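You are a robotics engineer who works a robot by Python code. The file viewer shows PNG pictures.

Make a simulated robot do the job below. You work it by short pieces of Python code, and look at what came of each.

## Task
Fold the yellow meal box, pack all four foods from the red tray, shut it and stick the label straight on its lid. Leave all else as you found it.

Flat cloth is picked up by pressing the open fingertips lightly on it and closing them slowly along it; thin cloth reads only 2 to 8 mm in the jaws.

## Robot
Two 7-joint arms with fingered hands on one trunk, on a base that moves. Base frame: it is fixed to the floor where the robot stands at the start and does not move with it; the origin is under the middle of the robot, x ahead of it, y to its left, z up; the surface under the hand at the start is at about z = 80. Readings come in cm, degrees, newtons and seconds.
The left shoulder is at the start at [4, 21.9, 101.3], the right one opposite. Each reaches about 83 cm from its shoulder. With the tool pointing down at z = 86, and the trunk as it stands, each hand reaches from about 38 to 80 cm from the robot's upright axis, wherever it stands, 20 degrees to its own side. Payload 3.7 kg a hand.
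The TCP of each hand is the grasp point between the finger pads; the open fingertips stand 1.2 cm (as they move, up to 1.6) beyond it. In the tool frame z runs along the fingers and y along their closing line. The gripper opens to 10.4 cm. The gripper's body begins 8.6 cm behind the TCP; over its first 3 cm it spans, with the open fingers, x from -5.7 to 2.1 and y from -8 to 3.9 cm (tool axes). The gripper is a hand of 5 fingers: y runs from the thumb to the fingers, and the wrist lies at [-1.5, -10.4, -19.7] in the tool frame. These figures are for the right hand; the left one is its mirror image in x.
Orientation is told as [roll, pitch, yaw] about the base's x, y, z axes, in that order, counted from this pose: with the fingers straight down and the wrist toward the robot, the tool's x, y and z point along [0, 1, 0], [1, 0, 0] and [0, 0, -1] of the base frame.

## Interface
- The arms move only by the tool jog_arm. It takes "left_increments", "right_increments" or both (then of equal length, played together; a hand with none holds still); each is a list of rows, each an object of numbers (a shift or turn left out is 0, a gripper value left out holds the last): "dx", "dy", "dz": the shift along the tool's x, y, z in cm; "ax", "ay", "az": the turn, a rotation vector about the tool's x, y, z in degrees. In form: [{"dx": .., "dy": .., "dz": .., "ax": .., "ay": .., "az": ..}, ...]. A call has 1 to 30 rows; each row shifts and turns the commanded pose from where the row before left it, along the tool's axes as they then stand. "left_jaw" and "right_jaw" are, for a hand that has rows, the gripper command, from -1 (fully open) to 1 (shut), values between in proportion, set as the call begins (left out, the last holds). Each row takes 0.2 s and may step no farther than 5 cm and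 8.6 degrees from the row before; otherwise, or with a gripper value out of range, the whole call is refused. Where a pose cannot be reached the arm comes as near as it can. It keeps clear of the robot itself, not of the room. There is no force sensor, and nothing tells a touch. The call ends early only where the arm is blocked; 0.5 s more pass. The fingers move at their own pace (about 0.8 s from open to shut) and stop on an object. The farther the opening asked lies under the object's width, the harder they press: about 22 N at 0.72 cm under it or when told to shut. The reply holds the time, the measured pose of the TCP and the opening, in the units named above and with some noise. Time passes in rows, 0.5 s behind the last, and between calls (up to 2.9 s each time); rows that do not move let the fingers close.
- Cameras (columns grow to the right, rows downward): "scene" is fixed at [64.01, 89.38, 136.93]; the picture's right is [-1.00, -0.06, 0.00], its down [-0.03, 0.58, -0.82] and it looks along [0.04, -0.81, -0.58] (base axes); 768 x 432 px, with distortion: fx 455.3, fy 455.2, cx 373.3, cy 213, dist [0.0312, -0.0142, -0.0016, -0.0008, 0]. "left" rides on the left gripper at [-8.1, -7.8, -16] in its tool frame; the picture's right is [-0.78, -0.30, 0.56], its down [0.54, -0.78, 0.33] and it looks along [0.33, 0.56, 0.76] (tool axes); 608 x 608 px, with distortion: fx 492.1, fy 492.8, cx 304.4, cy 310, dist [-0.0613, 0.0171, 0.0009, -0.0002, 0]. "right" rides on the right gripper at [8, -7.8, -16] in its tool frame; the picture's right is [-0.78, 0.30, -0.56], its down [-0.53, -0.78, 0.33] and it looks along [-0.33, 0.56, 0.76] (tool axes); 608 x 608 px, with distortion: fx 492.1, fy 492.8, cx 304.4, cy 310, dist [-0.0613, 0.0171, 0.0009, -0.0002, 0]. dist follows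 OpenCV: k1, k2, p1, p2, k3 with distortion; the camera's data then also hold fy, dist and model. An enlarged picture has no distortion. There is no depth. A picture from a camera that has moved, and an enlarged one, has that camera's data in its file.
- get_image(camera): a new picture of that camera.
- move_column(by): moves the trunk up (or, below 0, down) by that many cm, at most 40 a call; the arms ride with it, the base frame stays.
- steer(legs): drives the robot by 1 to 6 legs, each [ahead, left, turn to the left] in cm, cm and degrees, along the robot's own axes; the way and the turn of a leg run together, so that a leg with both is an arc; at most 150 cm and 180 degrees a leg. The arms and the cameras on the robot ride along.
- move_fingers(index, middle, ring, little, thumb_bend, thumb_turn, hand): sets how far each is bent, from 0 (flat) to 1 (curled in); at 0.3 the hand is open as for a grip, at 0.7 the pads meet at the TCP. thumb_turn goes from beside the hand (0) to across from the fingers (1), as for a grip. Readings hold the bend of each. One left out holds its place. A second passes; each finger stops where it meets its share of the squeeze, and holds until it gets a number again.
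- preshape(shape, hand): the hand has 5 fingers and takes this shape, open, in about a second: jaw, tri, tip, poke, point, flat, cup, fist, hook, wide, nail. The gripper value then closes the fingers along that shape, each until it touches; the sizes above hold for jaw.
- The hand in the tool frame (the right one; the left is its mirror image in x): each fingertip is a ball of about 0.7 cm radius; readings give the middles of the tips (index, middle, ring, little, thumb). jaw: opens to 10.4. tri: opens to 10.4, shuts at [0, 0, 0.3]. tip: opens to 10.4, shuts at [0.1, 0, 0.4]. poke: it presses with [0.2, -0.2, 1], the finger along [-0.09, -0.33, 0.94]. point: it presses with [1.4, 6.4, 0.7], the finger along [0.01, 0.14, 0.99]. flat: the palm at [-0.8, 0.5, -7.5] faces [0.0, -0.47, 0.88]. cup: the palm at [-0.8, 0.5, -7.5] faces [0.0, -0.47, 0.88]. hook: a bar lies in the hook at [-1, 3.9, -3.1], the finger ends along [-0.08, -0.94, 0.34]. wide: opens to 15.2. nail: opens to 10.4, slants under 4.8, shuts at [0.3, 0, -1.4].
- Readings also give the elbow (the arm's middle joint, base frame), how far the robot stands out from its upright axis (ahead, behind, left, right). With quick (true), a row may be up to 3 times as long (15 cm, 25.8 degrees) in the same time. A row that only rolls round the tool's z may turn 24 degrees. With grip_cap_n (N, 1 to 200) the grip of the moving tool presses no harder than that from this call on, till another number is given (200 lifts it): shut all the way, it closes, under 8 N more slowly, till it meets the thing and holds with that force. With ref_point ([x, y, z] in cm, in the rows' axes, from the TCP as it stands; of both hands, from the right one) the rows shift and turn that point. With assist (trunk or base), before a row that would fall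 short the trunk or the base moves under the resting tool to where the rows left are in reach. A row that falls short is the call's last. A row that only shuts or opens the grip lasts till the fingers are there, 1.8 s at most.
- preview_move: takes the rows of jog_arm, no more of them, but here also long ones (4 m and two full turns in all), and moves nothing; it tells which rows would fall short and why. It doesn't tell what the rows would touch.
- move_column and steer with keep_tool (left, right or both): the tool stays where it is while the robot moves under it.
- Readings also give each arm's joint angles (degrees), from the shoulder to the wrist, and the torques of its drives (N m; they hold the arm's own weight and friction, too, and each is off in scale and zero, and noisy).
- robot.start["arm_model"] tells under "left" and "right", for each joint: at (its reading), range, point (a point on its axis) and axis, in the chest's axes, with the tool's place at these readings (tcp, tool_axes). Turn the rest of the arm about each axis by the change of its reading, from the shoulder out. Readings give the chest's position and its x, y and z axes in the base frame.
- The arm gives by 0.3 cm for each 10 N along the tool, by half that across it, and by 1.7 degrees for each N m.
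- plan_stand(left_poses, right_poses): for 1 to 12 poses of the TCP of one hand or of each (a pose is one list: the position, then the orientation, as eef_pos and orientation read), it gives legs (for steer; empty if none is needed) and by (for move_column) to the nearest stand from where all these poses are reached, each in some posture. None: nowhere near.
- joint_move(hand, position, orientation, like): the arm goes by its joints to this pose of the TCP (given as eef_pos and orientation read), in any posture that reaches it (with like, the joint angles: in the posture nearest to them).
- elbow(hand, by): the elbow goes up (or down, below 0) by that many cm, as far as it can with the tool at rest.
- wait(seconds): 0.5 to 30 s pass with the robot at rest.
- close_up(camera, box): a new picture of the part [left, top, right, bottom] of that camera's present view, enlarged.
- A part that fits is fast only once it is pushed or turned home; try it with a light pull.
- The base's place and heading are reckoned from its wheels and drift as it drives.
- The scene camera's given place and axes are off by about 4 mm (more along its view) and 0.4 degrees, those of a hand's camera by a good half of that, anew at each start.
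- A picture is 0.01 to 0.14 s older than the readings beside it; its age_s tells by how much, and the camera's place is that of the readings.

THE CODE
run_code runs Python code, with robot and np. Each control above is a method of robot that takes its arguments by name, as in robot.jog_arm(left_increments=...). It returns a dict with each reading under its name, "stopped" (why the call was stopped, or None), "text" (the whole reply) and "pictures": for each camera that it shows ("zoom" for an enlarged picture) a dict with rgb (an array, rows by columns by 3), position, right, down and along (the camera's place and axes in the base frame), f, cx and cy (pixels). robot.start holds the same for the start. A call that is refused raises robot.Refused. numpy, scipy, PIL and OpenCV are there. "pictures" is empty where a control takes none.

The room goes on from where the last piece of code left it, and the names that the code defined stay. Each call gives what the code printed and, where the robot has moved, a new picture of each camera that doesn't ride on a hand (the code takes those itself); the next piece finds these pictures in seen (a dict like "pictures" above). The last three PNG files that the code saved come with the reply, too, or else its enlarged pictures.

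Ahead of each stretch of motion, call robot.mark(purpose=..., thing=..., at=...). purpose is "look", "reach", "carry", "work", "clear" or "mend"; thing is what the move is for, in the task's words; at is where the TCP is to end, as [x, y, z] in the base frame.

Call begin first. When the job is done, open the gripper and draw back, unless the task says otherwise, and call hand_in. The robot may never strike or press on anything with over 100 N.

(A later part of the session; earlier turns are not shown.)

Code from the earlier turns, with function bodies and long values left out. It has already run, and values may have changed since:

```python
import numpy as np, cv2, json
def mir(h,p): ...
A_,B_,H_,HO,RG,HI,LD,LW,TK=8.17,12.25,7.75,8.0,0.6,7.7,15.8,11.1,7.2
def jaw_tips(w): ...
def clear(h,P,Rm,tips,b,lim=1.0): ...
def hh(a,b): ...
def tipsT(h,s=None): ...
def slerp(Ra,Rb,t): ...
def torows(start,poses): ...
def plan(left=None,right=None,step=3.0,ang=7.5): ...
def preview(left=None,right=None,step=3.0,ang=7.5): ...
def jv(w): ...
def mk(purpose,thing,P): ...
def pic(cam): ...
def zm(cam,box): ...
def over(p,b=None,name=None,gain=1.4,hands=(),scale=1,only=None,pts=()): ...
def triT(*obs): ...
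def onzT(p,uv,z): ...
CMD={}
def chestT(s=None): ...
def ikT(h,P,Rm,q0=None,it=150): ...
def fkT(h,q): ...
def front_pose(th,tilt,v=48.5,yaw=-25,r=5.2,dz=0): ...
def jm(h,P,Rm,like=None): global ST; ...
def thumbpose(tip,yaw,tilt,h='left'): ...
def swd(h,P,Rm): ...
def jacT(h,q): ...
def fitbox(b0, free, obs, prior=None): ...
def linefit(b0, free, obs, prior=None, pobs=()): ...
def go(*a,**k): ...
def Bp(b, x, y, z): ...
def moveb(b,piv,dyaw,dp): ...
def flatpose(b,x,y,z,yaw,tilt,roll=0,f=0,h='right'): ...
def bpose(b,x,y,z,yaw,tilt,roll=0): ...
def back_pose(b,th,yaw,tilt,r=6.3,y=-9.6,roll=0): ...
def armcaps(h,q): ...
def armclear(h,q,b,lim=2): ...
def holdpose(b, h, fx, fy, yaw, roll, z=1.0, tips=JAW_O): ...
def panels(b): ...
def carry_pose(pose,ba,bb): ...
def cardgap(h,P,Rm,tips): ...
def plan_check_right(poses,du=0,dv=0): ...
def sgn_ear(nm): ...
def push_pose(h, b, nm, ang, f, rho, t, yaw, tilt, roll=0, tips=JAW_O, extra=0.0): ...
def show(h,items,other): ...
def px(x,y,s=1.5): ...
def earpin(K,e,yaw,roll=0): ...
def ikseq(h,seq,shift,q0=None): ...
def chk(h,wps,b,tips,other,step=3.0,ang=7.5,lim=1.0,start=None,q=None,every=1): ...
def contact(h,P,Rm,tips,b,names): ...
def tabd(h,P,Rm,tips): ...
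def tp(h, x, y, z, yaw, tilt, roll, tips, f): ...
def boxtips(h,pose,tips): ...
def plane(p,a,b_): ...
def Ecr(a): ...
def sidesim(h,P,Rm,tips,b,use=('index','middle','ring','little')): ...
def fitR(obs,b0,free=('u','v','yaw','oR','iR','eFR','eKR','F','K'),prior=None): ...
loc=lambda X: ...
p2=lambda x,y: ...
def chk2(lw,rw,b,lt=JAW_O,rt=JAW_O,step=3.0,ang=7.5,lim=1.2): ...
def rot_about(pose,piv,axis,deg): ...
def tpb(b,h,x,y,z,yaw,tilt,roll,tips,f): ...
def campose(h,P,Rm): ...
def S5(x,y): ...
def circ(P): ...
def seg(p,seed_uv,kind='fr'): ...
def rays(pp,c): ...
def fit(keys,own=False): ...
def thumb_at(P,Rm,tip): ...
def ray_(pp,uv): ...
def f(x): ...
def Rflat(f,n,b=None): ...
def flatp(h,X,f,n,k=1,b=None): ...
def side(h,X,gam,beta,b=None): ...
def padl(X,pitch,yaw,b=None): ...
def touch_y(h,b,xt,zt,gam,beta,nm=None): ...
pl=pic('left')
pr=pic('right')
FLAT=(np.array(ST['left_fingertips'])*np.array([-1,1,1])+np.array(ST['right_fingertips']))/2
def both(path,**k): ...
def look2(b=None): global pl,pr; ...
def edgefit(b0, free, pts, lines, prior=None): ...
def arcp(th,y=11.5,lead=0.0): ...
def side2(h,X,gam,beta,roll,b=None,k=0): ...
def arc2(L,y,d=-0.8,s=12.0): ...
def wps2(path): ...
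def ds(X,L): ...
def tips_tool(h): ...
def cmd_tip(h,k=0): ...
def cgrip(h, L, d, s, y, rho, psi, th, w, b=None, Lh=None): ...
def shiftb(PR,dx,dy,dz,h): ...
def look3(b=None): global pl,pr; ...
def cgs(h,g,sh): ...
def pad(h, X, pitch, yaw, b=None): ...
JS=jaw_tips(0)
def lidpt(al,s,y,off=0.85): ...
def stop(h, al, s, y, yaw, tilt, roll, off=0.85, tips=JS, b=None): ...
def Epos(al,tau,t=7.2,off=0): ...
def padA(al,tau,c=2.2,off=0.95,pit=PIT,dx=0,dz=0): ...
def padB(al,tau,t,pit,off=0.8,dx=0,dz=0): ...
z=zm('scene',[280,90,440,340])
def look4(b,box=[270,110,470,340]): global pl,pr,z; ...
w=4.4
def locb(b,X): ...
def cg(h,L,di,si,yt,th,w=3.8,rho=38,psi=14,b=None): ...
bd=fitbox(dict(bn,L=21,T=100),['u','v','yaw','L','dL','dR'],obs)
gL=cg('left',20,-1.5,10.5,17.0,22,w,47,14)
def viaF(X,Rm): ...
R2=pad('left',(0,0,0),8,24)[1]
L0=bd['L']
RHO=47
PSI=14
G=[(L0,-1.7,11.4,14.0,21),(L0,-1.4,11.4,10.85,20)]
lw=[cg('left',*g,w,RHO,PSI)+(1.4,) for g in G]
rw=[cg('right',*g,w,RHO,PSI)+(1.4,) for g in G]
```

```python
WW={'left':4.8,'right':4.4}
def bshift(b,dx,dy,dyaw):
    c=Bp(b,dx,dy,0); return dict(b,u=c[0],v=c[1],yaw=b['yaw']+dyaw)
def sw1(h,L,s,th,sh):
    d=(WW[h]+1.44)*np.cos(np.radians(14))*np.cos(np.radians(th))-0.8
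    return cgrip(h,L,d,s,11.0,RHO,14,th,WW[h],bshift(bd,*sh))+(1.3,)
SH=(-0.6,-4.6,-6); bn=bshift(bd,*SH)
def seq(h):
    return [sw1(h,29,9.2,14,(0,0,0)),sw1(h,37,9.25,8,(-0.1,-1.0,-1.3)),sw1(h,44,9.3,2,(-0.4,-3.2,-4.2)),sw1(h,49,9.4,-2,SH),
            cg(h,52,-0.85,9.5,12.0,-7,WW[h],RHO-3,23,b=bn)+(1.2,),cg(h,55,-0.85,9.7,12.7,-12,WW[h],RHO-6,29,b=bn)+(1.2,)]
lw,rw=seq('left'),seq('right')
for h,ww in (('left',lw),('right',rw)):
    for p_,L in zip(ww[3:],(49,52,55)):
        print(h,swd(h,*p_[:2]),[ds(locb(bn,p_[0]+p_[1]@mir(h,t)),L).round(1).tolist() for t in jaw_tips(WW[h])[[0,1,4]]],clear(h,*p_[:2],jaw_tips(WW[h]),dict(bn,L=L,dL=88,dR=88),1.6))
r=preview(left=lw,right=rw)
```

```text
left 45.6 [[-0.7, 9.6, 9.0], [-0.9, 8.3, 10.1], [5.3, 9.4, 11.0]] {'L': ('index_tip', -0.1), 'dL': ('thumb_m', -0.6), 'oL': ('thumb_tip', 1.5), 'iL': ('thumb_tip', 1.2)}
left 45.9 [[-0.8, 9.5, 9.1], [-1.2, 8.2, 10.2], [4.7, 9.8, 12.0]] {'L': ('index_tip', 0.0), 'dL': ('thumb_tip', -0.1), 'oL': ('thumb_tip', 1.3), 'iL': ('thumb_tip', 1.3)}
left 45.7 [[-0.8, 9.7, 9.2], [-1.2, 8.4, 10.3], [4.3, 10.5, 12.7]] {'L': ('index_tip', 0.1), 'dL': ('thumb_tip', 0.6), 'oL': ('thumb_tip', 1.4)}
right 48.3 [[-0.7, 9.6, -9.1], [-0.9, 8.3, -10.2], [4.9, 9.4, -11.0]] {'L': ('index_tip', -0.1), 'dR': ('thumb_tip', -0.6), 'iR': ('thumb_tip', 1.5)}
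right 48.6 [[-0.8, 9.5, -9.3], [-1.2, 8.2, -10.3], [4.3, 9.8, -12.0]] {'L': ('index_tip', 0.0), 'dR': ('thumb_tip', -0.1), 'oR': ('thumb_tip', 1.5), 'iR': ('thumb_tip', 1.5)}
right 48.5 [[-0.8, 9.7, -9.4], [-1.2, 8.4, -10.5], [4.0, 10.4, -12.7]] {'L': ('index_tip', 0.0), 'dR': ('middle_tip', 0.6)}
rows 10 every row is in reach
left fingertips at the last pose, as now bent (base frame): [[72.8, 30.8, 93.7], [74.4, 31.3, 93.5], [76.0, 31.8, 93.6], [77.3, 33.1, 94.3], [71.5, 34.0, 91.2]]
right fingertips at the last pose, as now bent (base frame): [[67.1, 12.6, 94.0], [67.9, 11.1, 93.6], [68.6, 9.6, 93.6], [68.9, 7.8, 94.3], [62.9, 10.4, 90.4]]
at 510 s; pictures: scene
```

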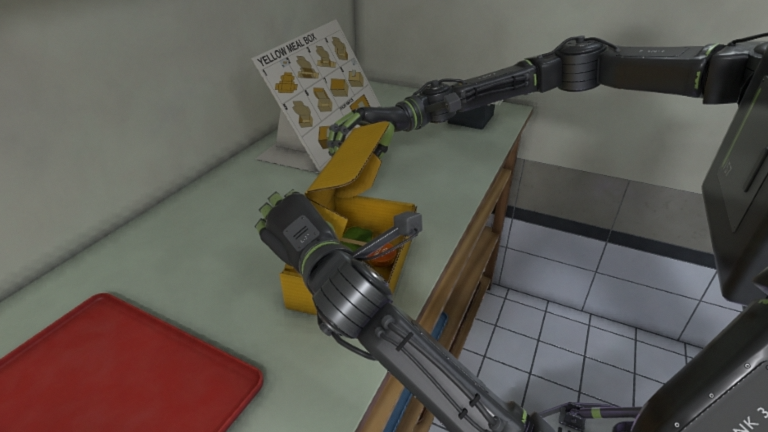

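```python
mk('work','lid of the yellow meal box',lw[-1][0])
go(left=lw,right=rw,lj=jv(4.8))
bd=dict(bn,L=55,dL=88,dR=88)
look4(bd)
```

```text
t 512.8 stopped None
left P [53.62 58.46 92.58] ytr [-42.7  38.  -13.4] err [ 0.03 -0.09  0.12] [-0.2 -0.1  0.2] w 4.88 q [ 31  36 -19  92  86 -45 -27] tau [12.18, 5.47, 4.23, 5.41, 0.48, 0.55, 0.11]
   tips [[55.51, 56.44, 94.37], [56.61, 57.67, 93.91], [57.53, 59.09, 93.84], [58.24, 60.76, 94.55], [51.56, 59.68, 90.43]] bend [0.5, 0.52, 0.52, 0.52, 0.51, 1.0]
right P [55.33 35.89 92.47] ytr [51.8 37.9 13.2] err [-0.16 -0.01 -0.11] [ 0.  -0.1  0. ] w 4.27 q [ 81  42 -99  83  -1  12  96] tau [10.95, 0.64, 5.14, -0.06, -0.04, 0.02, -0.11]
   tips [[56.7, 38.13, 93.95], [57.99, 37.09, 93.6], [59.26, 35.91, 93.61], [60.21, 34.34, 94.26], [53.63, 34.44, 90.49]] bend [0.53, 0.53, 0.53, 0.53, 0.53, 1.0]
left [[0.8, 9.1, 14.3], [2.0, 10.2, 13.9], [3.0, 11.6, 13.8], [3.9, 13.2, 14.5], [-2.9, 12.6, 10.4]]
right [[0.6, -9.3, 13.9], [1.8, -10.4, 13.6], [3.0, -11.7, 13.6], [3.8, -13.3, 14.2], [-2.8, -12.7, 10.4]]
at 513 s; pictures: scene, l.png, r.png, z.png
```

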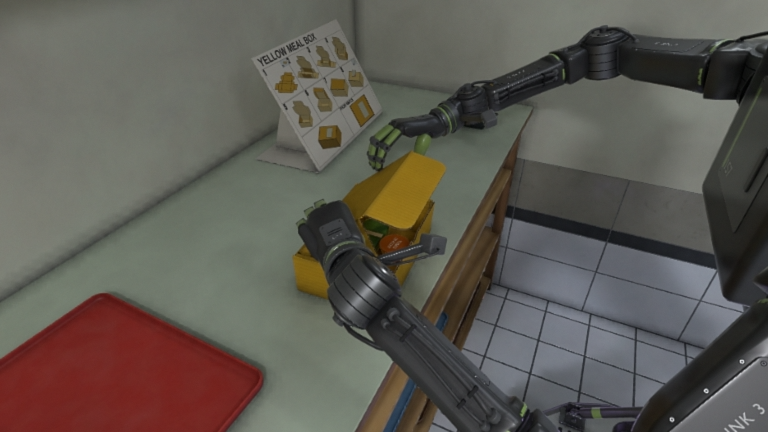

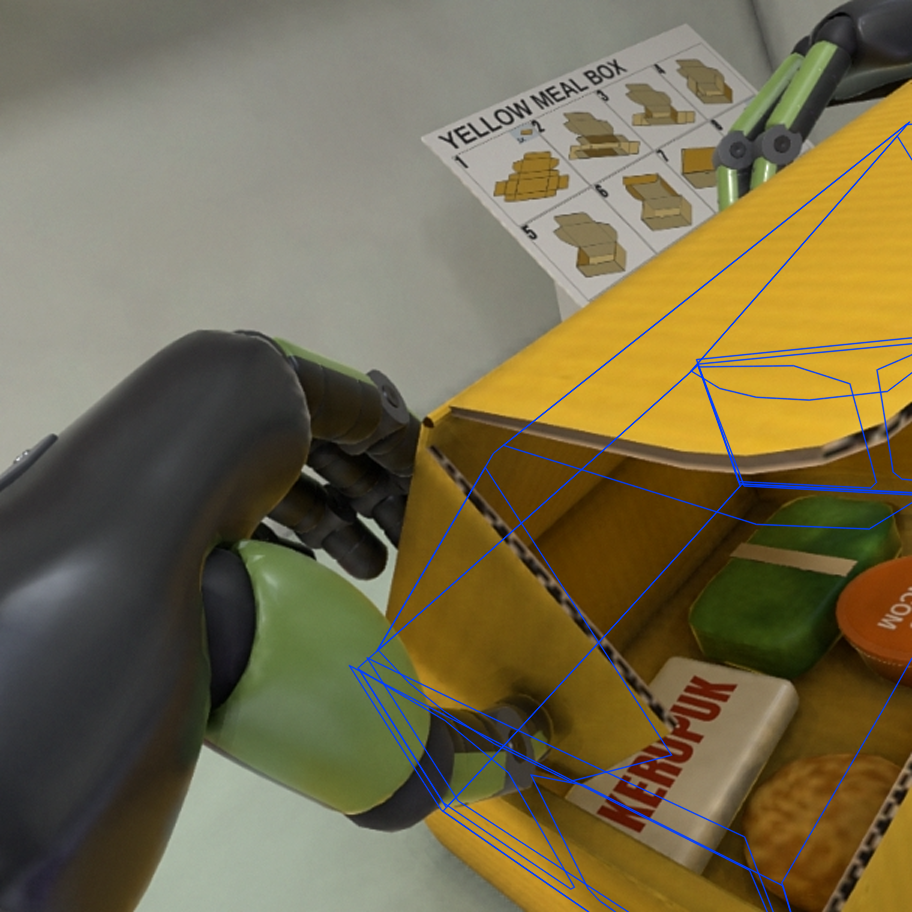

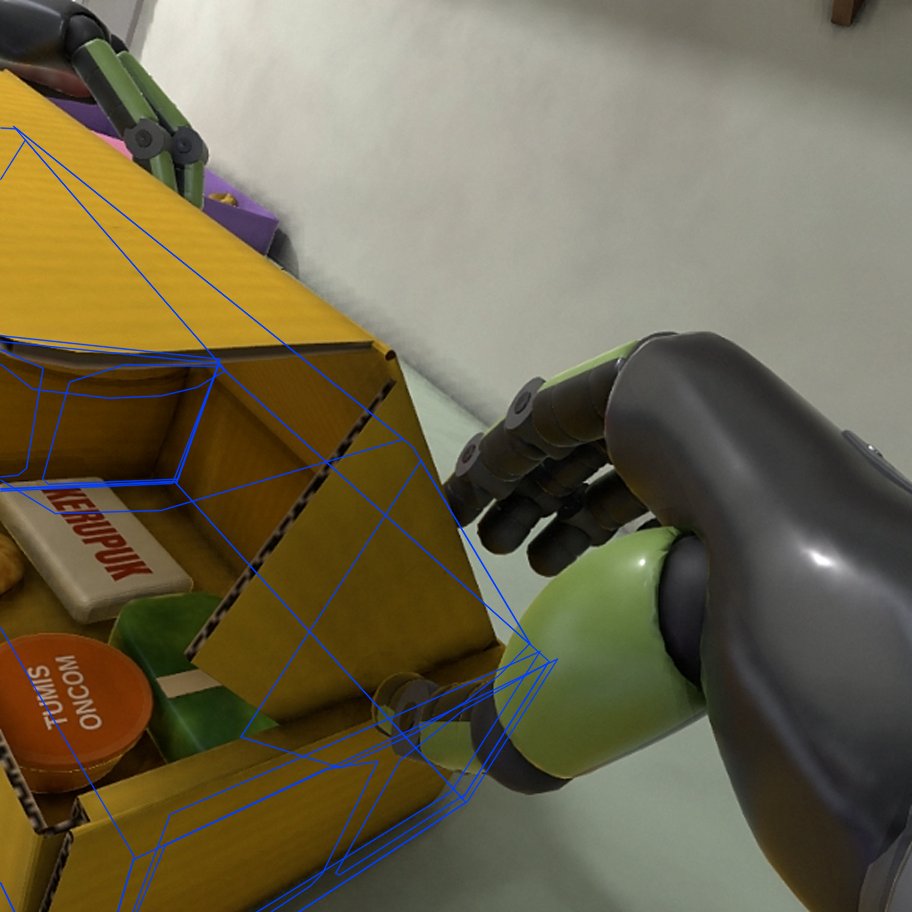

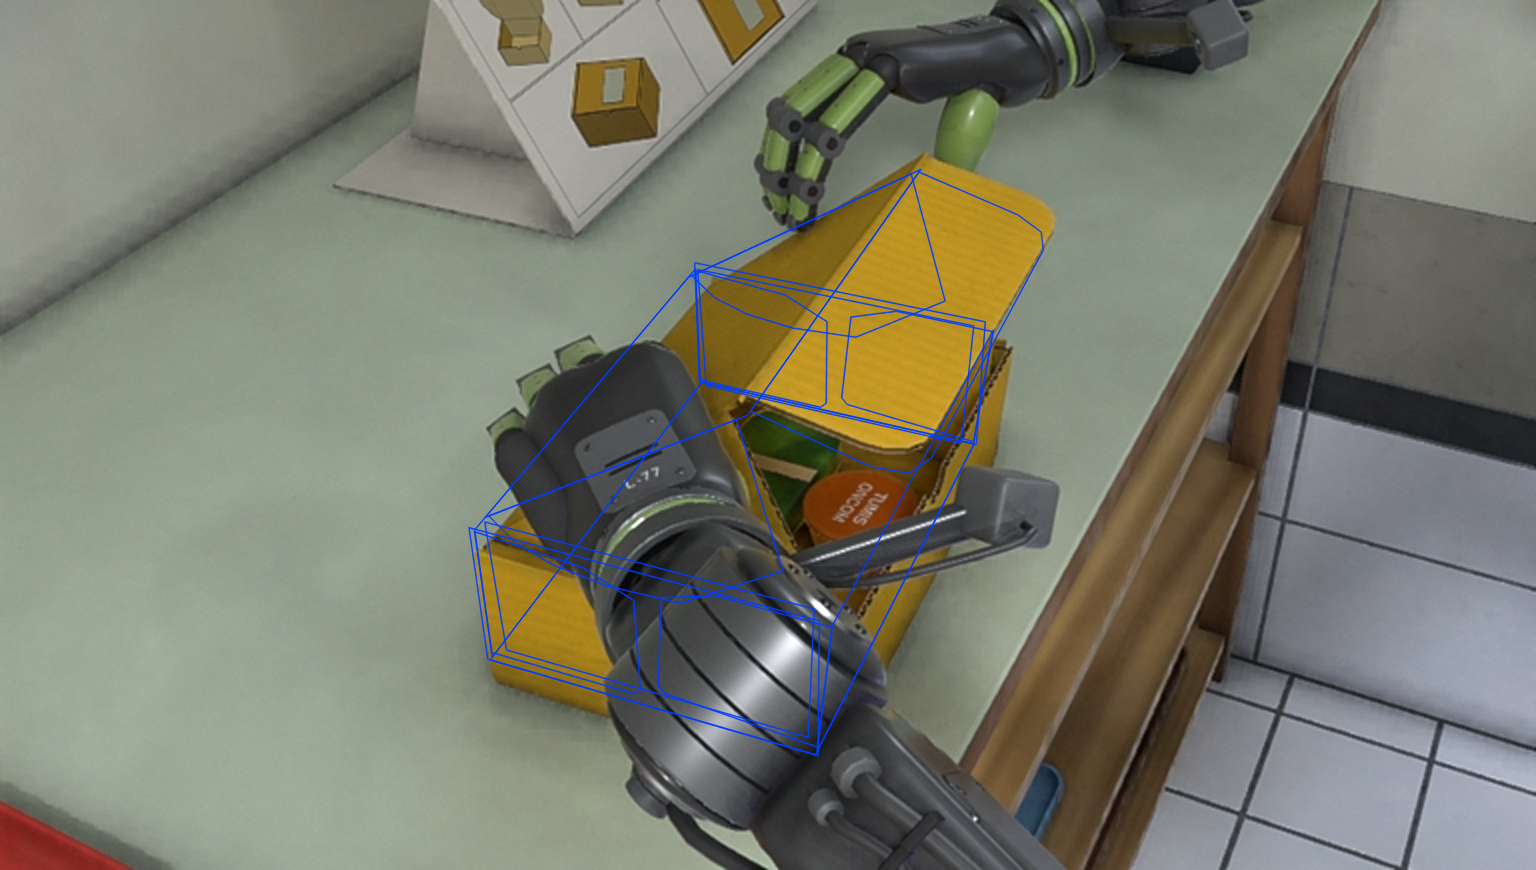

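```python
obs=[(z,'K',H_,12.05,px(481,549,2)),(z,'K',0,12.05,px(493,679,2)),(z,'F',H_,12.05,px(1010,348,2)),(z,'L',LD,11.1,px(738,404,2)),(z,'L',LD,-11.1,px(923,155,2)),
     (pl,'L',LD,11.1,px(428,422)),(pl,'dL',7,-12.8,px(674,724)),
     (pr,'L',LD,-11.1,px(390,355)),(pr,'dR',7,12.8,px(190,655)),(pr,'F',H_,12.05,px(44,831)),(pr,'L',0,-11.1,px(495,645))]
lines=[(pl,'T',(7.2,-8.8),(7.2,8.8),px(870,430)),(z,'T',(7.2,-8.8),(7.2,8.8),px(1000,326,2))]
bd=edgefit(dict(bd,L=50),['u','v','yaw','L','T','dL','dR'],obs,lines)
for h in ('left','right'): print(h,[ds(loc(t),bd['L']).round(1).tolist() for t in tipsT(h)])
over(pl,bd,'/tmp/l.png',scale=1.5); over(pr,bd,'/tmp/r.png',scale=1.5); over(z,bd,'/tmp/z.png',scale=2)
```

```text
{'u': 54.13, 'v': 48.35, 'yaw': 3.74, 'L': 49.14, 'T': 49.38, 'dL': 95.79, 'dR': 89.41} res [ 0.08 -0.01  0.35 -0.12  0.06 -0.06 -0.07  0.02 -0.12  0.1  -0.07  0.09 -0.02 -0.01  0.01  0.18 -0.07  0.05 -0.05  0.08 -0.06 -0.38 -0.06  0.46]
left [[-0.8, 9.0, 8.0], [-1.2, 7.8, 9.1], [-1.8, 7.0, 10.5], [-2.9, 6.8, 12.1], [4.6, 9.2, 11.5]]
right [[-0.5, 8.7, -10.4], [-1.0, 7.5, -11.5], [-1.8, 6.7, -12.7], [-2.8, 6.4, -14.4], [4.3, 8.9, -13.8]]
at 513 s; pictures: l.png, r.png, z.png
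```

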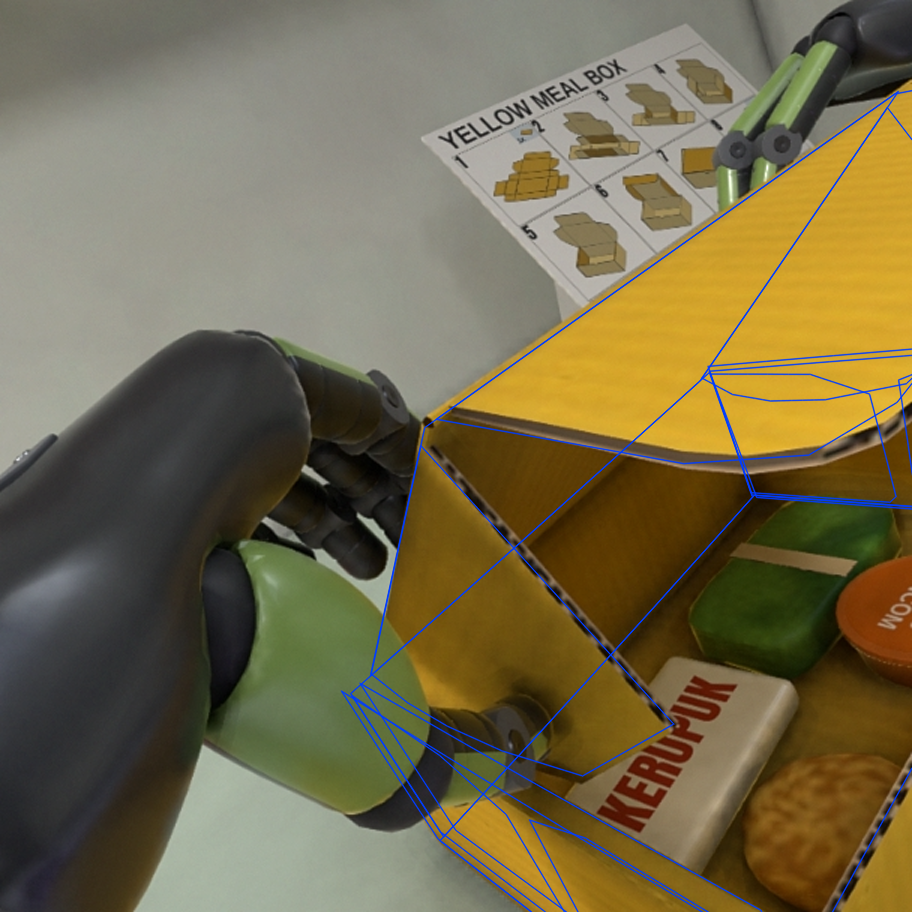

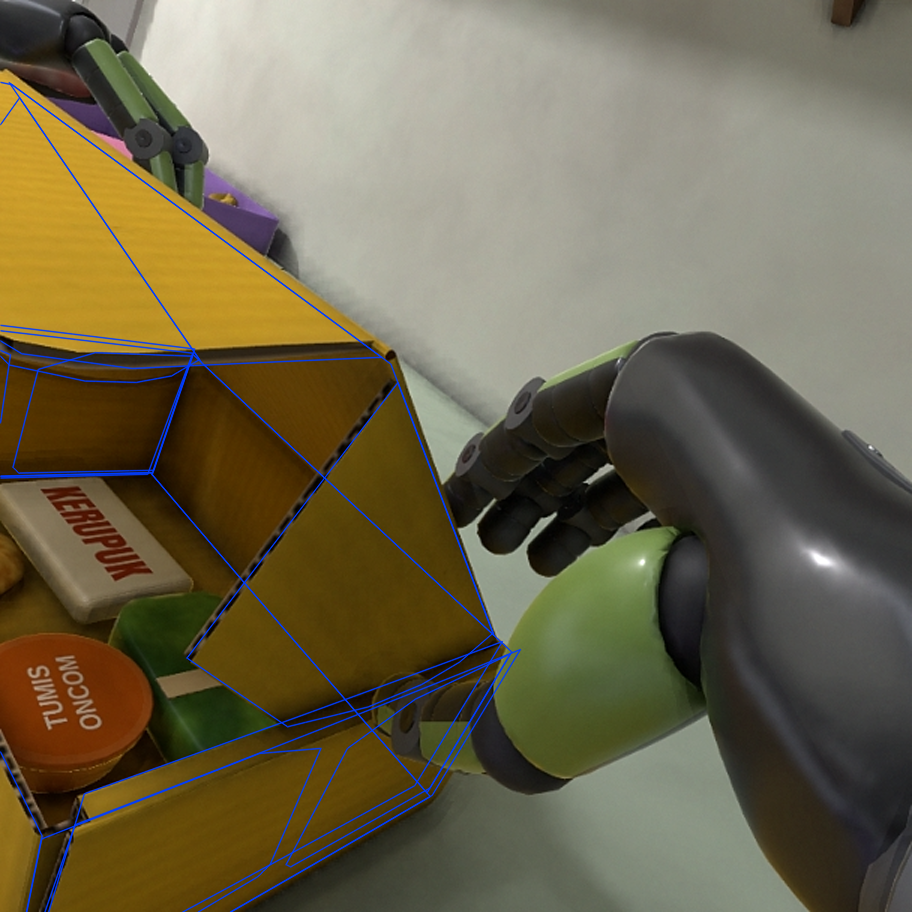

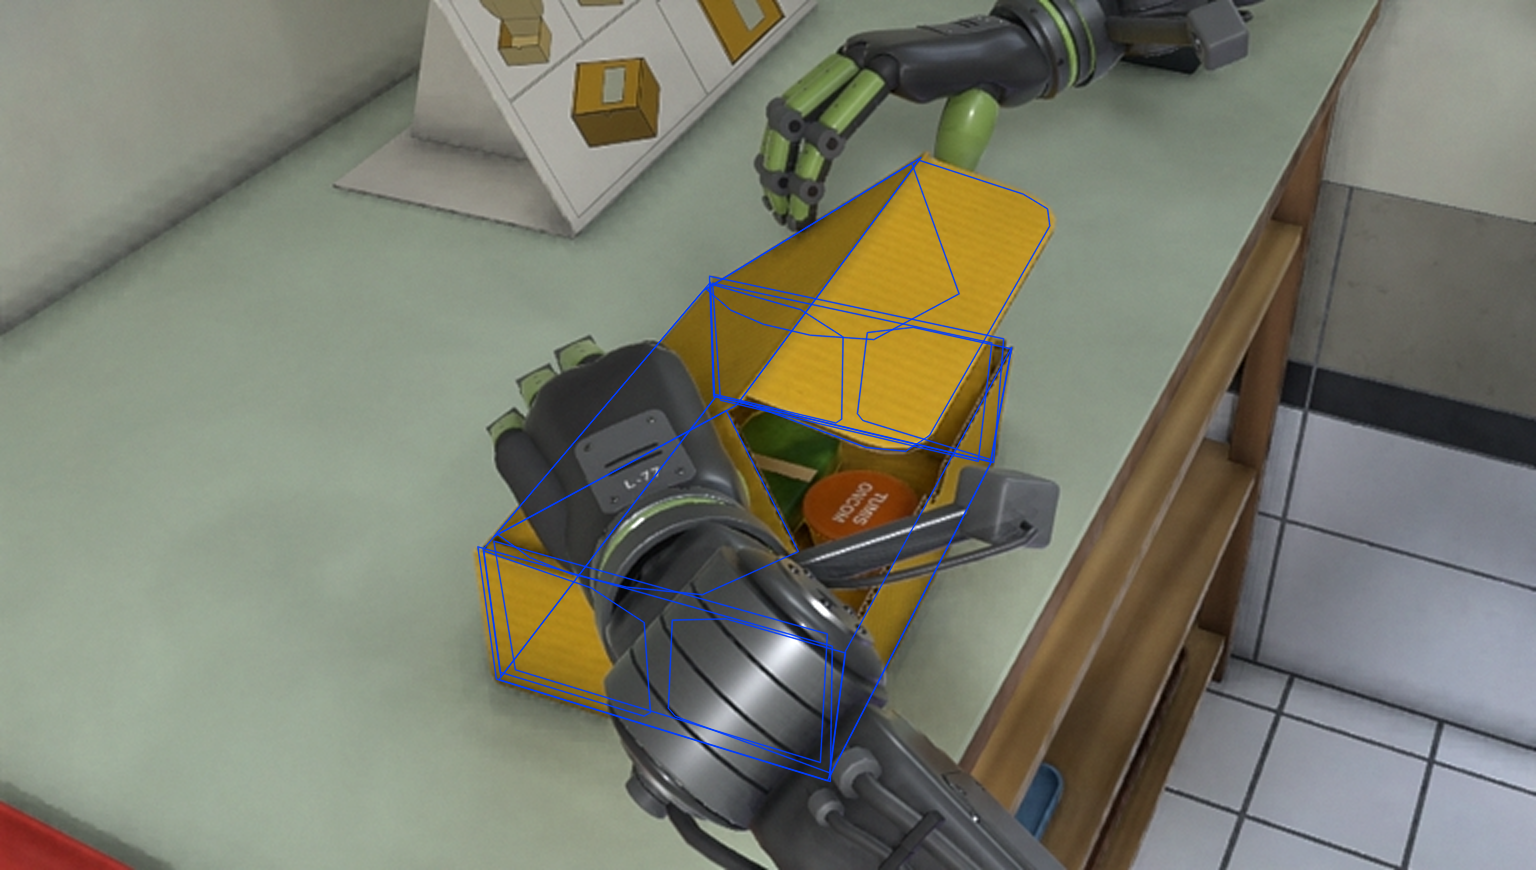

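```python
al=90-bd['L']; YS=-4.0; SO=(32,13,25); SS=6.5
Rs=stop('right',al,SS,YS,*SO,off=0.6); print(Rs[2],swd('right',*Rs[:2]),clear('right',*Rs[:2],JS,bd,3))
Rh=stop('right',al,SS,YS,*SO,off=3.6)[:2]
c0=CMD['right'][:2]
rw=[shiftb(c0,1.3,0.6,1.6,'right')+(2.0,),(shiftb(c0,4.2,0.4,5.6,'right')[0],slerp(c0[1],Rh[1],0.45)),(shiftb(Rh,0.4,3.5,1.2,'right')[0],slerp(c0[1],Rh[1],0.85)),Rh]
chk('right',rw,bd,jaw_tips(4.4),('left',*CMD['left'][:2],jaw_tips(4.8)),lim=2.5)
WL=4.8; TL=jaw_tips(WL); YL=-2.5
def fpush(al,tau,t,tilt,off=0.85,yaw=-8,dx=0,dz=0,y=None):
    X=Epos(al,tau,t,off); return tp('left',X[0]+dx,YL if y is None else y,X[1]+dz,yaw,tilt,0,TL,1)
for a_,tau,tilt in [(40,50,36),(37,65,42),(33,80,48),(30,92,52),(28.5,103,55)]:
    P,Rm=fpush(a_,tau,5.4,tilt); R_=stop('right',a_,SS,YS,*SO)[:2]
    print(a_,tau,swd('left',P,Rm),[loc(P+Rm@mir('left',t)).round(1).tolist() for t in TL],clear('left',P,Rm,TL,dict(bd,L=90-a_,T=tau),1.5),hh(('left',P,Rm,TL),('right',*R_,JS)))
```

```text
4 54.3 {'L': ('thumb_tip', -0.2)}
0 [  2.4 -12.9  13.8] [52 38 13] 49.3 [  84   40 -101   80   -1   14   99] 0.0 {'L': ('index_tip', 1.6), 'dR': ('index_tip', 1.6)} {} 17.8
1 [  3.8 -12.8  15.7] [49 34 16] 50.4 [  93   37 -110   77    0   16  108] 0.0 {'L': ('thumb_tip', 2.4), 'dR': ('thumb_tip', 2.4)} {} 18.2
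2 [  5.3 -12.6  17.8] [46 28 19] 51.9 [ 102   31 -120   71    1   19  120] 0.0 {} {} 18.8
3 [  6.1 -10.6  17.5] [43 24 21] 53.2 [ 104   25 -125   67    1   21  128] 0.0 {'L': ('thumb_tip', 2.3), 'dR': ('thumb_tip', 2.3)} {} 17.2
4 [ 6.8 -8.2 16.8] [40 20 23] 54.6 [ 105   19 -129   61    1   22  136] 0.0 {'L': ('thumb_tip', 2.2), 'dR': ('thumb_tip', 2.5)} {} 15.2
5 [ 7.  -5.8 16.1] [38 16 24] 55.6 [ 105   13 -132   57    1   24  143] 0.0 {'L': ('thumb_tip', 2.0)} {} 13.1
6 [ 6.6 -3.4 15.3] [36 13 25] 56.1 [ 105    9 -134   55    0   24  148] 0.0 {'L': ('thumb_tip', 1.2)} {} 10.8
40 50 29.4 [[-9.7, -4.2, 17.9], [-9.4, -2.5, 17.9], [-9.3, -0.8, 18.3], [-10.0, 0.8, 19.5], [-14.6, -2.9, 14.4]] {'T': ('middle_tip', 0.0)} (6.6, 'index_p', 'camera')
37 65 30.2 [[-9.9, -4.2, 15.6], [-9.6, -2.5, 15.6], [-9.6, -0.8, 15.9], [-10.4, 0.8, 17.1], [-14.5, -2.9, 11.5]] {'T': ('middle_tip', 0.0)} (8.7, 'index_p', 'camera')
33 80 32.3 [[-9.7, -4.2, 13.1], [-9.4, -2.5, 13.1], [-9.4, -0.8, 13.4], [-10.3, 0.8, 14.4], [-13.8, -3.0, 8.5]] {'T': ('middle_tip', 0.0)} (10.4, 'index_tip', 'thumb_p')
30 92 34.4 [[-9.1, -4.2, 11.4], [-8.8, -2.5, 11.4], [-8.8, -0.8, 11.7], [-9.8, 0.8, 12.6], [-12.9, -3.0, 6.5]] {'T': ('middle_tip', 0.0)} (10.2, 'middle_tip', 'thumb_m')
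28.5 103 36.2 [[-8.3, -4.2, 10.4], [-8.0, -2.5, 10.4], [-8.0, -0.8, 10.7], [-9.0, 0.8, 11.6], [-11.8, -3.1, 5.4]] {'T': ('middle_tip', 0.0)} (9.4, 'middle_tip', 'thumb_m')
at 513 s; pictures: none, as the robot has not moved
```

```python
YS=-3.2
Rs=stop('right',al,SS,YS,*SO,off=0.6)[:2]; Rh=stop('right',al,SS,YS,*SO,off=3.6)[:2]
rw=[shiftb(c0,1.3,0.6,1.6,'right')+(2.0,),(shiftb(c0,4.2,0.4,5.6,'right')[0],slerp(c0[1],Rh[1],0.45)),(shiftb(Rh,0.4,3.8,1.2,'right')[0],slerp(c0[1],Rh[1],0.85)),Rh]
mk('reach','lid of the yellow meal box',Rs[0])
go(right=rw)
print([ds(loc(t),bd['L']).round(1).tolist() for t in tipsT('right')])
go(right=[stop('right',al,SS,YS,*SO,off=1.5)[:2]+(1.0,),Rs+(0.6,)],rj=1.0,grip_cap_n=200)
for h in ('left','right'): print(h,[ds(loc(t),bd['L']).round(2).tolist() for t in tipsT(h)])
look4(bd)
```

```text
t 514.8 stopped None
left P [53.58 58.68 92.61] ytr [-42.8  38.  -13.5] err [-0.01  0.14  0.15] [-0.3 -0.1  0.1] w 4.77 q [ 31  36 -19  92  86 -45 -27] tau [11.33, 4.93, 3.89, 4.86, 0.45, 0.29, 0.03]
   tips [[55.47, 56.66, 94.4], [56.57, 57.88, 93.94], [57.49, 59.3, 93.86], [58.21, 60.97, 94.58], [51.53, 59.91, 90.46]] bend [0.51, 0.52, 0.52, 0.52, 0.52, 1.0]
right P [60.57 45.82 95.14] ytr [35.7 12.6 24.9] err [-0.07  0.04 -0.16] [-0.3  0.2  0.1] w 4.49 q [ 106    7 -138   56    8   23  144] tau [14.18, 1.25, 3.97, -4.16, 0.07, -0.92, -0.17]
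   tips [[62.64, 47.91, 95.61], [63.56, 46.69, 94.84], [64.59, 45.34, 94.53], [65.58, 43.72, 94.98], [58.06, 44.44, 94.31]] bend [0.54, 0.53, 0.53, 0.53, 0.52, 1.0]
[[-6.0, 4.8, -1.0], [-6.0, 3.7, -2.3], [-6.4, 2.8, -3.7], [-7.3, 2.4, -5.4], [-1.9, 7.6, -4.2]]
t 516.1 stopped None
left P [53.58 58.68 92.42] ytr [-42.8  37.9 -13.5] err [-0.01  0.14 -0.04] [-0.2  0.   0.1] w 4.65 q [ 31  36 -19  92  86 -45 -27] tau [13.04, 4.61, 4.9, 5.81, 0.66, 0.96, 0.11]
   tips [[55.12, 56.87, 93.95], [56.57, 57.88, 93.75], [57.5, 59.3, 93.67], [58.21, 60.97, 94.38], [51.54, 59.99, 90.21]] bend [0.54, 0.52, 0.52, 0.52, 0.52, 1.0]
right P [58.72 45.6  93.12] ytr [35.7 12.8 24.7] err [ 0.05 -0.05  0.09] [-0.3  0.   0.1] w 1.42 q [ 106   10 -137   63    8   17  142] tau [12.03, -0.66, 3.71, -2.47, -0.11, -0.52, -0.31]
   tips [[59.55, 46.84, 93.32], [60.3, 45.54, 92.58], [61.01, 44.12, 92.11], [62.28, 42.62, 92.71], [57.6, 45.14, 92.73]] bend [0.65, 0.66, 0.68, 0.66, 0.62, 1.0]
left [[-0.24, 8.97, 8.44], [-1.07, 7.7, 9.36], [-1.68, 6.88, 10.71], [-2.75, 6.72, 12.33], [4.79, 9.07, 11.79]]
right [[-2.22, 5.72, -1.86], [-2.1, 4.73, -3.21], [-2.15, 3.95, -4.67], [-3.36, 3.46, -6.24], [-0.43, 6.88, -3.43]]
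left [[1.5, 8.4, 13.9], [3.0, 9.4, 13.7], [4.1, 10.7, 13.6], [4.9, 12.3, 14.3], [-1.8, 11.8, 10.2]]
right [[5.3, -1.9, 13.3], [6.0, -3.2, 12.5], [6.6, -4.7, 12.1], [7.8, -6.2, 12.7], [3.2, -3.4, 12.7]]
at 516 s; pictures: scene, l.png, r.png, z.png
```

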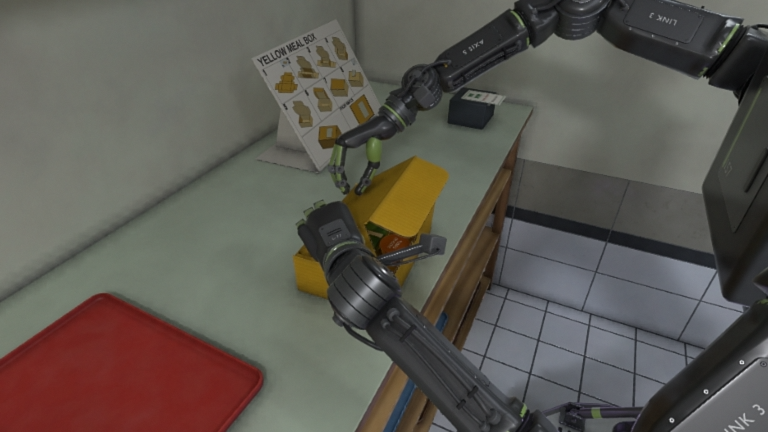

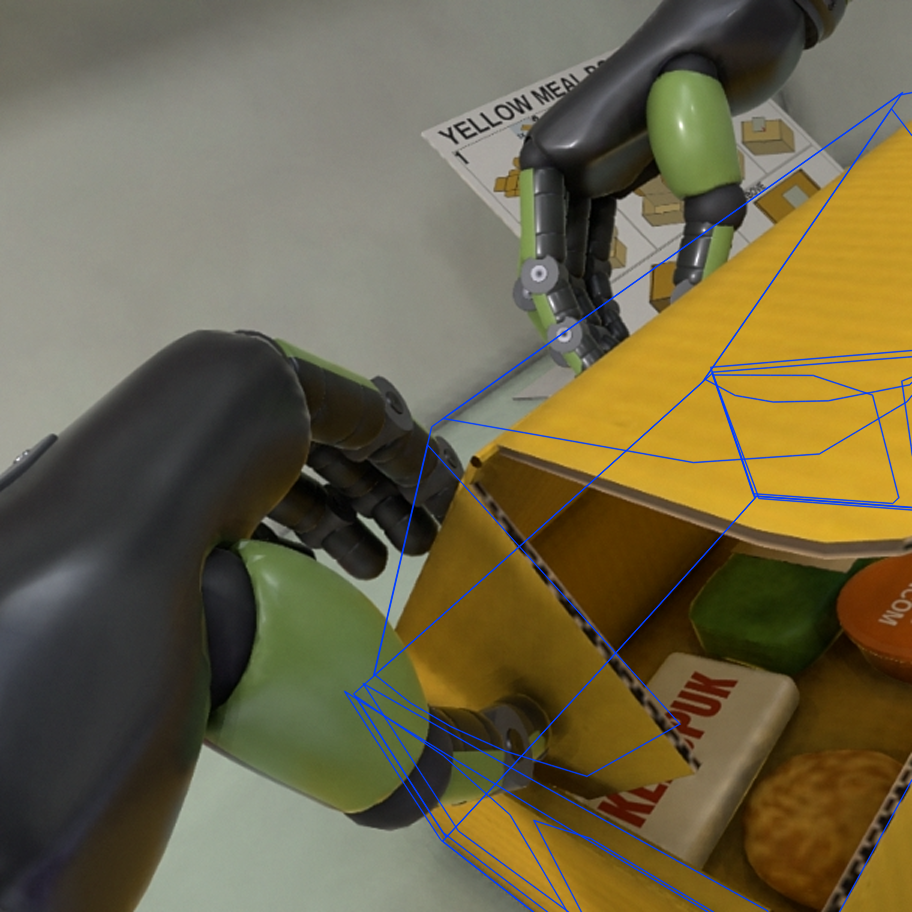

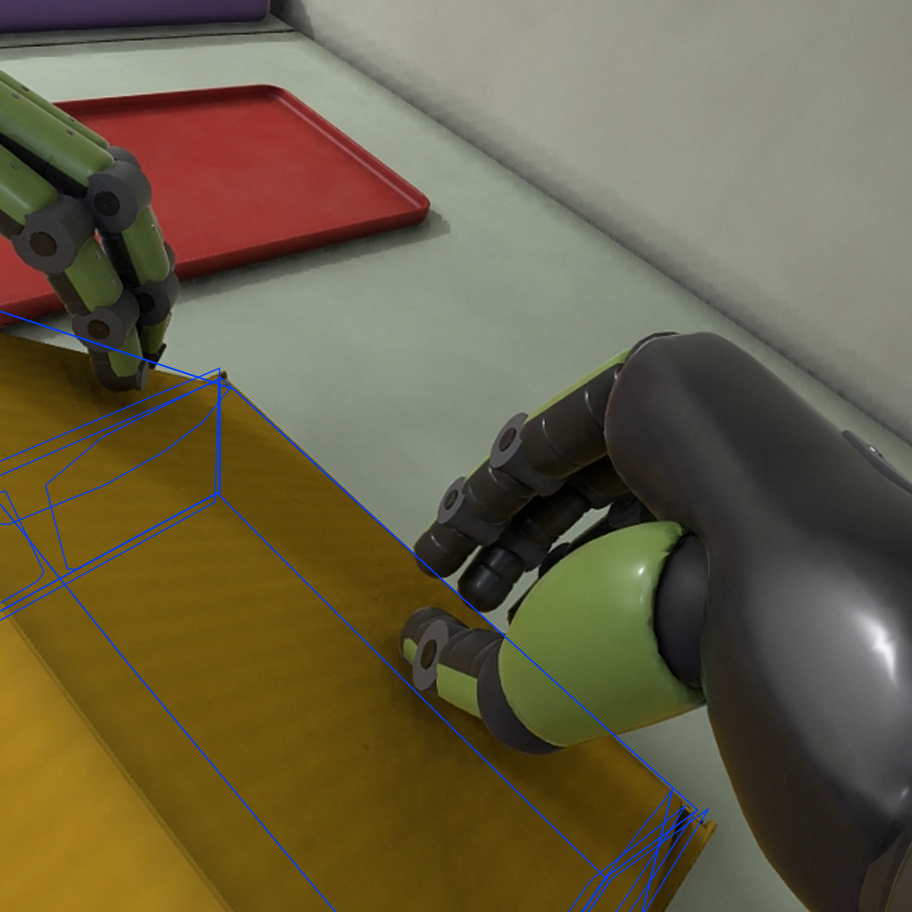

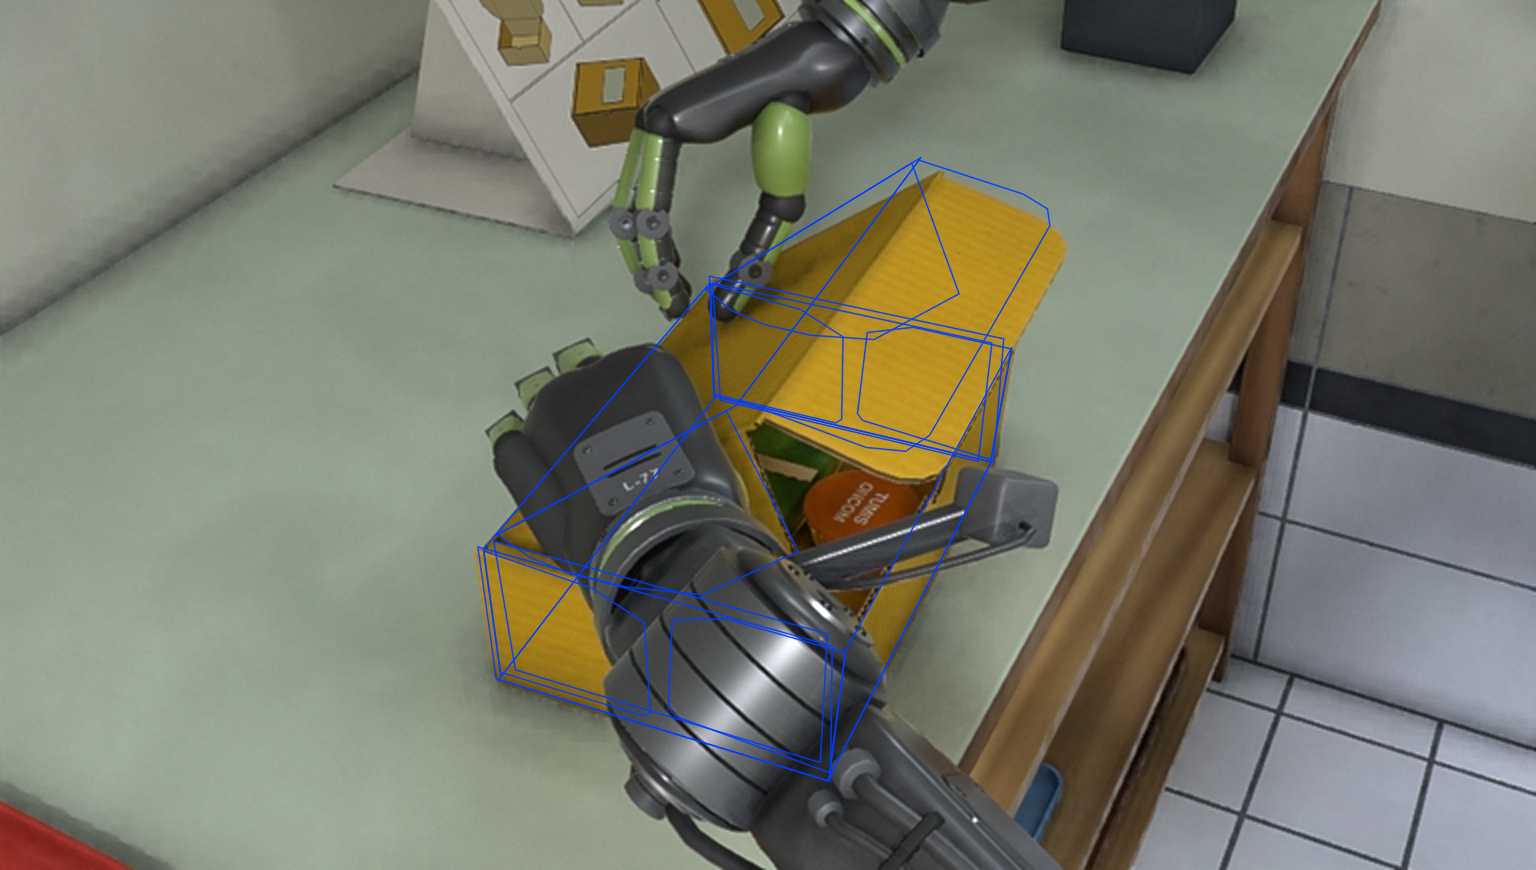

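```python
obs=[(z,'K',H_,12.05,px(481,549,2)),(z,'K',0,12.05,px(493,679,2)),(z,'L',LD,11.1,px(753,425,2)),(z,'L',LD,-11.1,px(940,172,2)),
     (pl,'L',LD,11.1,px(475,461)),(pl,'dL',7,-12.8,px(695,770)),(pr,'L',0,-11.1,px(688,808)),(pr,'K',H_,12.05,px(223,375))]
lines=[(z,'T',(7.2,-8.8),(7.2,8.8),px(1010,354,2))]
bd=edgefit(dict(bd,L=54),['u','v','yaw','L','T','dL'],obs,lines,prior={'u':0.3,'v':0.3,'yaw':0.7})
al=90-bd['L']
for h in ('left','right'): print(h,[ds(loc(t),bd['L']).round(2).tolist() for t in tipsT(h)])
c0=CMD['left'][:2]; print(loc(c0[0]))
F0=fpush(al+4,50,5.3,36,off=2.0,yaw=-10)
def viaT(X,f): return Bp(bd,*X),slerp(c0[1],F0[1],f)
lw=[viaT((-0.6,12.6,14.6),0.0)+(2.0,),viaT((-4.5,14.0,17.0),0.12),viaT((-10,11.5,18.3),0.35),viaT((-12.3,5,18.0),0.7),F0]
print(loc(F0[0]))
for LL in (bd['L'],49): 
    print('L',LL); chk('left',lw,dict(bd,L=LL),TL,('right',*CMD['right'][:2],JS),lim=2.0)
r=preview(left=lw)
```

```text
{'u': 54.03, 'v': 48.24, 'yaw': 3.02, 'L': 53.12, 'T': 57.04, 'dL': 93.78} res [ 0.15 -0.15  0.41 -0.27 -0.02  0.02 -0.08  0.18 -0.03  0.08  0.01  0.01 -0.43 -0.32  0.01  0.14  0.1 ]
left [[-0.86, 8.93, 8.56], [-1.6, 7.61, 9.49], [-2.14, 6.77, 10.86], [-3.19, 6.55, 12.49], [4.18, 9.42, 11.86]]
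right [[-2.69, 5.44, -1.69], [-2.51, 4.46, -3.03], [-2.52, 3.66, -4.48], [-3.7, 3.08, -6.05], [-1.0, 6.71, -3.29]]
[ 0.1  10.31 12.41]
[-12.22  -3.11  17.83]
L 53.12175705062501
0 [-0.9 11.6 13.7] [-43  38 -13] 45.3 [ 32  38 -17  92  87 -47 -27] 0.0 {'L': ('index_tip', 1.1), 'dL': ('thumb_tip', 1.2)} {} 10.8
1 [-1.9 12.7 15. ] [-42  38 -13] 44.2 [ 31  40 -15  95  87 -48 -24] 0.0 {'L': ('index_tip', 1.7), 'dL': ('index_tip', 1.7)} {} 12.4
2 [-4.2 13.4 16.4] [-40  37 -12] 41.0 [ 27  45 -13 103  83 -46 -16] 0.0 {'L': ('index_tip', 1.5), 'dL': ('index_tip', 1.5)} {} 14.3
3 [-6.6 13.  17.3] [-36  37 -11] 37.3 [ 23  48 -12 112  74 -44  -4] 0.0 {'L': ('index_tip', 0.9), 'T': ('index_tip', 1.0), 'dL': ('index_tip', 1.2)} {} 15.5
4 [-9.  11.8 17.9] [-33  36 -10] 33.3 [ 19  49 -11 122  61 -45  10] 0.0 {'L': ('middle_tip', 1.4), 'T': ('middle_tip', 1.5), 'dL': ('middle_tip', 1.9)} {} 16.4
5 [-10.9  10.   18.3] [-28  36  -8] 29.6 [ 17  46 -12 130  46 -51  21] 0.0 {'T': ('thumb_tip', 1.7)} {} 15.3
6 [-11.7   7.3  18.1] [-23  36  -6] 27.0 [ 19  39 -17 135  30 -60  29] 0.0 {'T': ('thumb_tip', 1.8)} {} 13.0
7 [-12.5   4.6  18. ] [-18  36  -4] 25.4 [ 22  31 -24 139  15 -71  34] 0.0 {} {} 10.9
8 [-12.4   1.9  17.9] [-14  36  -3] 25.6 [ 25  24 -32 138   3 -78  35] 0.0 {} {} 8.7
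9 [-12.2  -0.9  17.9] [-11  36  -1] 26.7 [ 27  17 -39 136  -8 -84  36] 0.0 {} {} 6.7
10 [-12.   -3.7  17.8] [-7 36  0] 28.6 [ 29  10 -45 132 -18 -88  37] 0.0 {} {} 5.2
L 49
0 [-0.9 11.6 13.7] [-43  38 -13] 45.3 [ 32  38 -17  92  87 -47 -27] 0.0 {'L': ('index_tip', 0.4), 'dL': ('middle_tip', 1.0)} {} 10.8
1 [-1.9 12.7 15. ] [-42  38 -13] 44.2 [ 31  40 -15  95  87 -48 -24] 0.0 {'L': ('index_tip', 0.8), 'dL': ('index_tip', 0.9)} {} 12.4
2 [-4.2 13.4 16.4] [-40  37 -12] 41.0 [ 27  45 -13 103  83 -46 -16] 0.0 {'L': ('index_tip', 0.5), 'T': ('index_tip', 1.4), 'dL': ('index_tip', 0.5)} {} 14.3
3 [-6.6 13.  17.3] [-36  37 -11] 37.3 [ 23  48 -12 112  74 -44  -4] 0.0 {'L': ('index_tip', 0.1), 'T': ('index_tip', 0.2), 'dL': ('index_tip', 0.6)} {} 15.5
4 [-9.  11.8 17.9] [-33  36 -10] 33.3 [ 19  49 -11 122  61 -45  10] 0.0 {'L': ('middle_tip', 1.2), 'T': ('middle_tip', 0.9), 'dL': ('middle_tip', 1.8)} {} 16.4
5 [-10.9  10.   18.3] [-28  36  -8] 29.6 [ 17  46 -12 130  46 -51  21] 0.0 {'T': ('middle_tip', 1.5)} {} 15.3
6 [-11.7   7.3  18.1] [-23  36  -6] 27.0 [ 19  39 -17 135  30 -60  29] 0.0 {'T': ('middle_tip', 1.7)} {} 13.0
7 [-12.5   4.6  18. ] [-18  36  -4] 25.4 [ 22  31 -24 139  15 -71  34] 0.0 {'T': ('middle_tip', 1.9)} {} 10.9
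8 [-12.4   1.9  17.9] [-14  36  -3] 25.6 [ 25  24 -32 138   3 -78  35] 0.0 {'T': ('middle_tip', 1.8)} {} 8.7
9 [-12.2  -0.9  17.9] [-11  36  -1] 26.7 [ 27  17 -39 136  -8 -84  36] 0.0 {'T': ('middle_tip', 1.8)} {} 6.7
10 [-12.   -3.7  17.8] [-7 36  0] 28.6 [ 29  10 -45 132 -18 -88  37] 0.0 {'T': ('middle_tip', 1.8)} {} 5.2
rows 11 every row is in reach
left fingertips at the last pose, as now bent (base frame): [[58.1, 22.6, 99.3], [59.0, 24.0, 99.4], [59.6, 25.5, 99.7], [59.9, 27.1, 100.8], [54.0, 25.6, 95.8]]
at 516 s; pictures: scene
```

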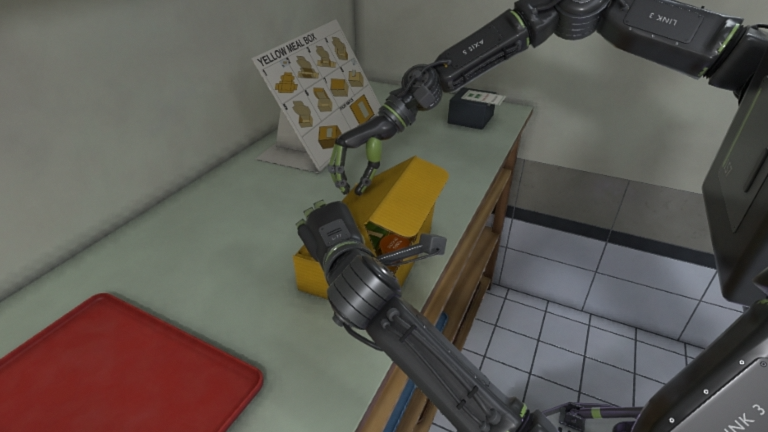

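```python
bd['T']=50
WL=5.4; TL=jaw_tips(WL)
F0=fpush(al+4,50,5.3,36,off=2.0,yaw=-10)
lw=[viaT((-0.4,13.0,14.8),0.0)+(2.0,),viaT((-4.5,15.0,17.6),0.12),viaT((-10.3,12.0,18.8),0.35),viaT((-12.5,5,18.1),0.7),F0]
mk('reach','tuck of the yellow meal box',F0[0])
go(left=lw,lj=jv(WL))
look4(bd)
print([ds(loc(t),bd['L']).round(2).tolist() for t in tipsT('right')])
```

```text
t 519.2 stopped None
left P [41.66 44.44 97.86] ytr [-7.1 35.9 -0.2] err [-0.09 -0.09  0.16] [-0.2  0.1 -0.1] w 5.38 q [ 30  12 -46 133 -18 -89  39] tau [9.09, -1.06, 2.85, 4.23, -0.67, 0.96, 0.04]
   tips [[44.6, 43.48, 99.51], [44.78, 45.11, 99.5], [44.83, 46.72, 100.0], [44.34, 48.35, 100.84], [39.03, 44.77, 95.57]] bend [0.49, 0.49, 0.49, 0.5, 0.49, 1.0]
right P [58.45 45.53 93.03] ytr [35.7 12.7 24.9] err [-0.23 -0.12 -0.  ] [-0.3  0.1  0.1] w 0.0 q [ 106   10 -137   63    8   17  142] tau [13.4, 0.47, 4.08, -3.09, 0.05, -0.38, -0.11]
   tips [[58.84, 46.33, 92.81], [59.31, 45.07, 92.34], [60.27, 43.59, 91.94], [61.27, 42.06, 92.34], [58.77, 45.44, 93.0]] bend [0.67, 0.71, 0.71, 0.71, 0.73, 1.0]
left [[-9.7, -4.2, 19.5], [-9.4, -2.6, 19.4], [-9.3, -1.0, 20.0], [-9.7, 0.6, 20.8], [-15.2, -2.7, 15.5]]
right [[4.7, -2.2, 12.8], [5.1, -3.4, 12.3], [6.0, -5.0, 11.9], [6.9, -6.6, 12.3], [4.6, -3.0, 13.0]]
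[[-1.85, 5.72, -2.17], [-1.71, 5.12, -3.44], [-1.92, 4.18, -4.98], [-2.79, 3.68, -6.56], [-1.93, 5.93, -3.05]]
at 519 s; pictures: scene, l.png, r.png, z.png
```

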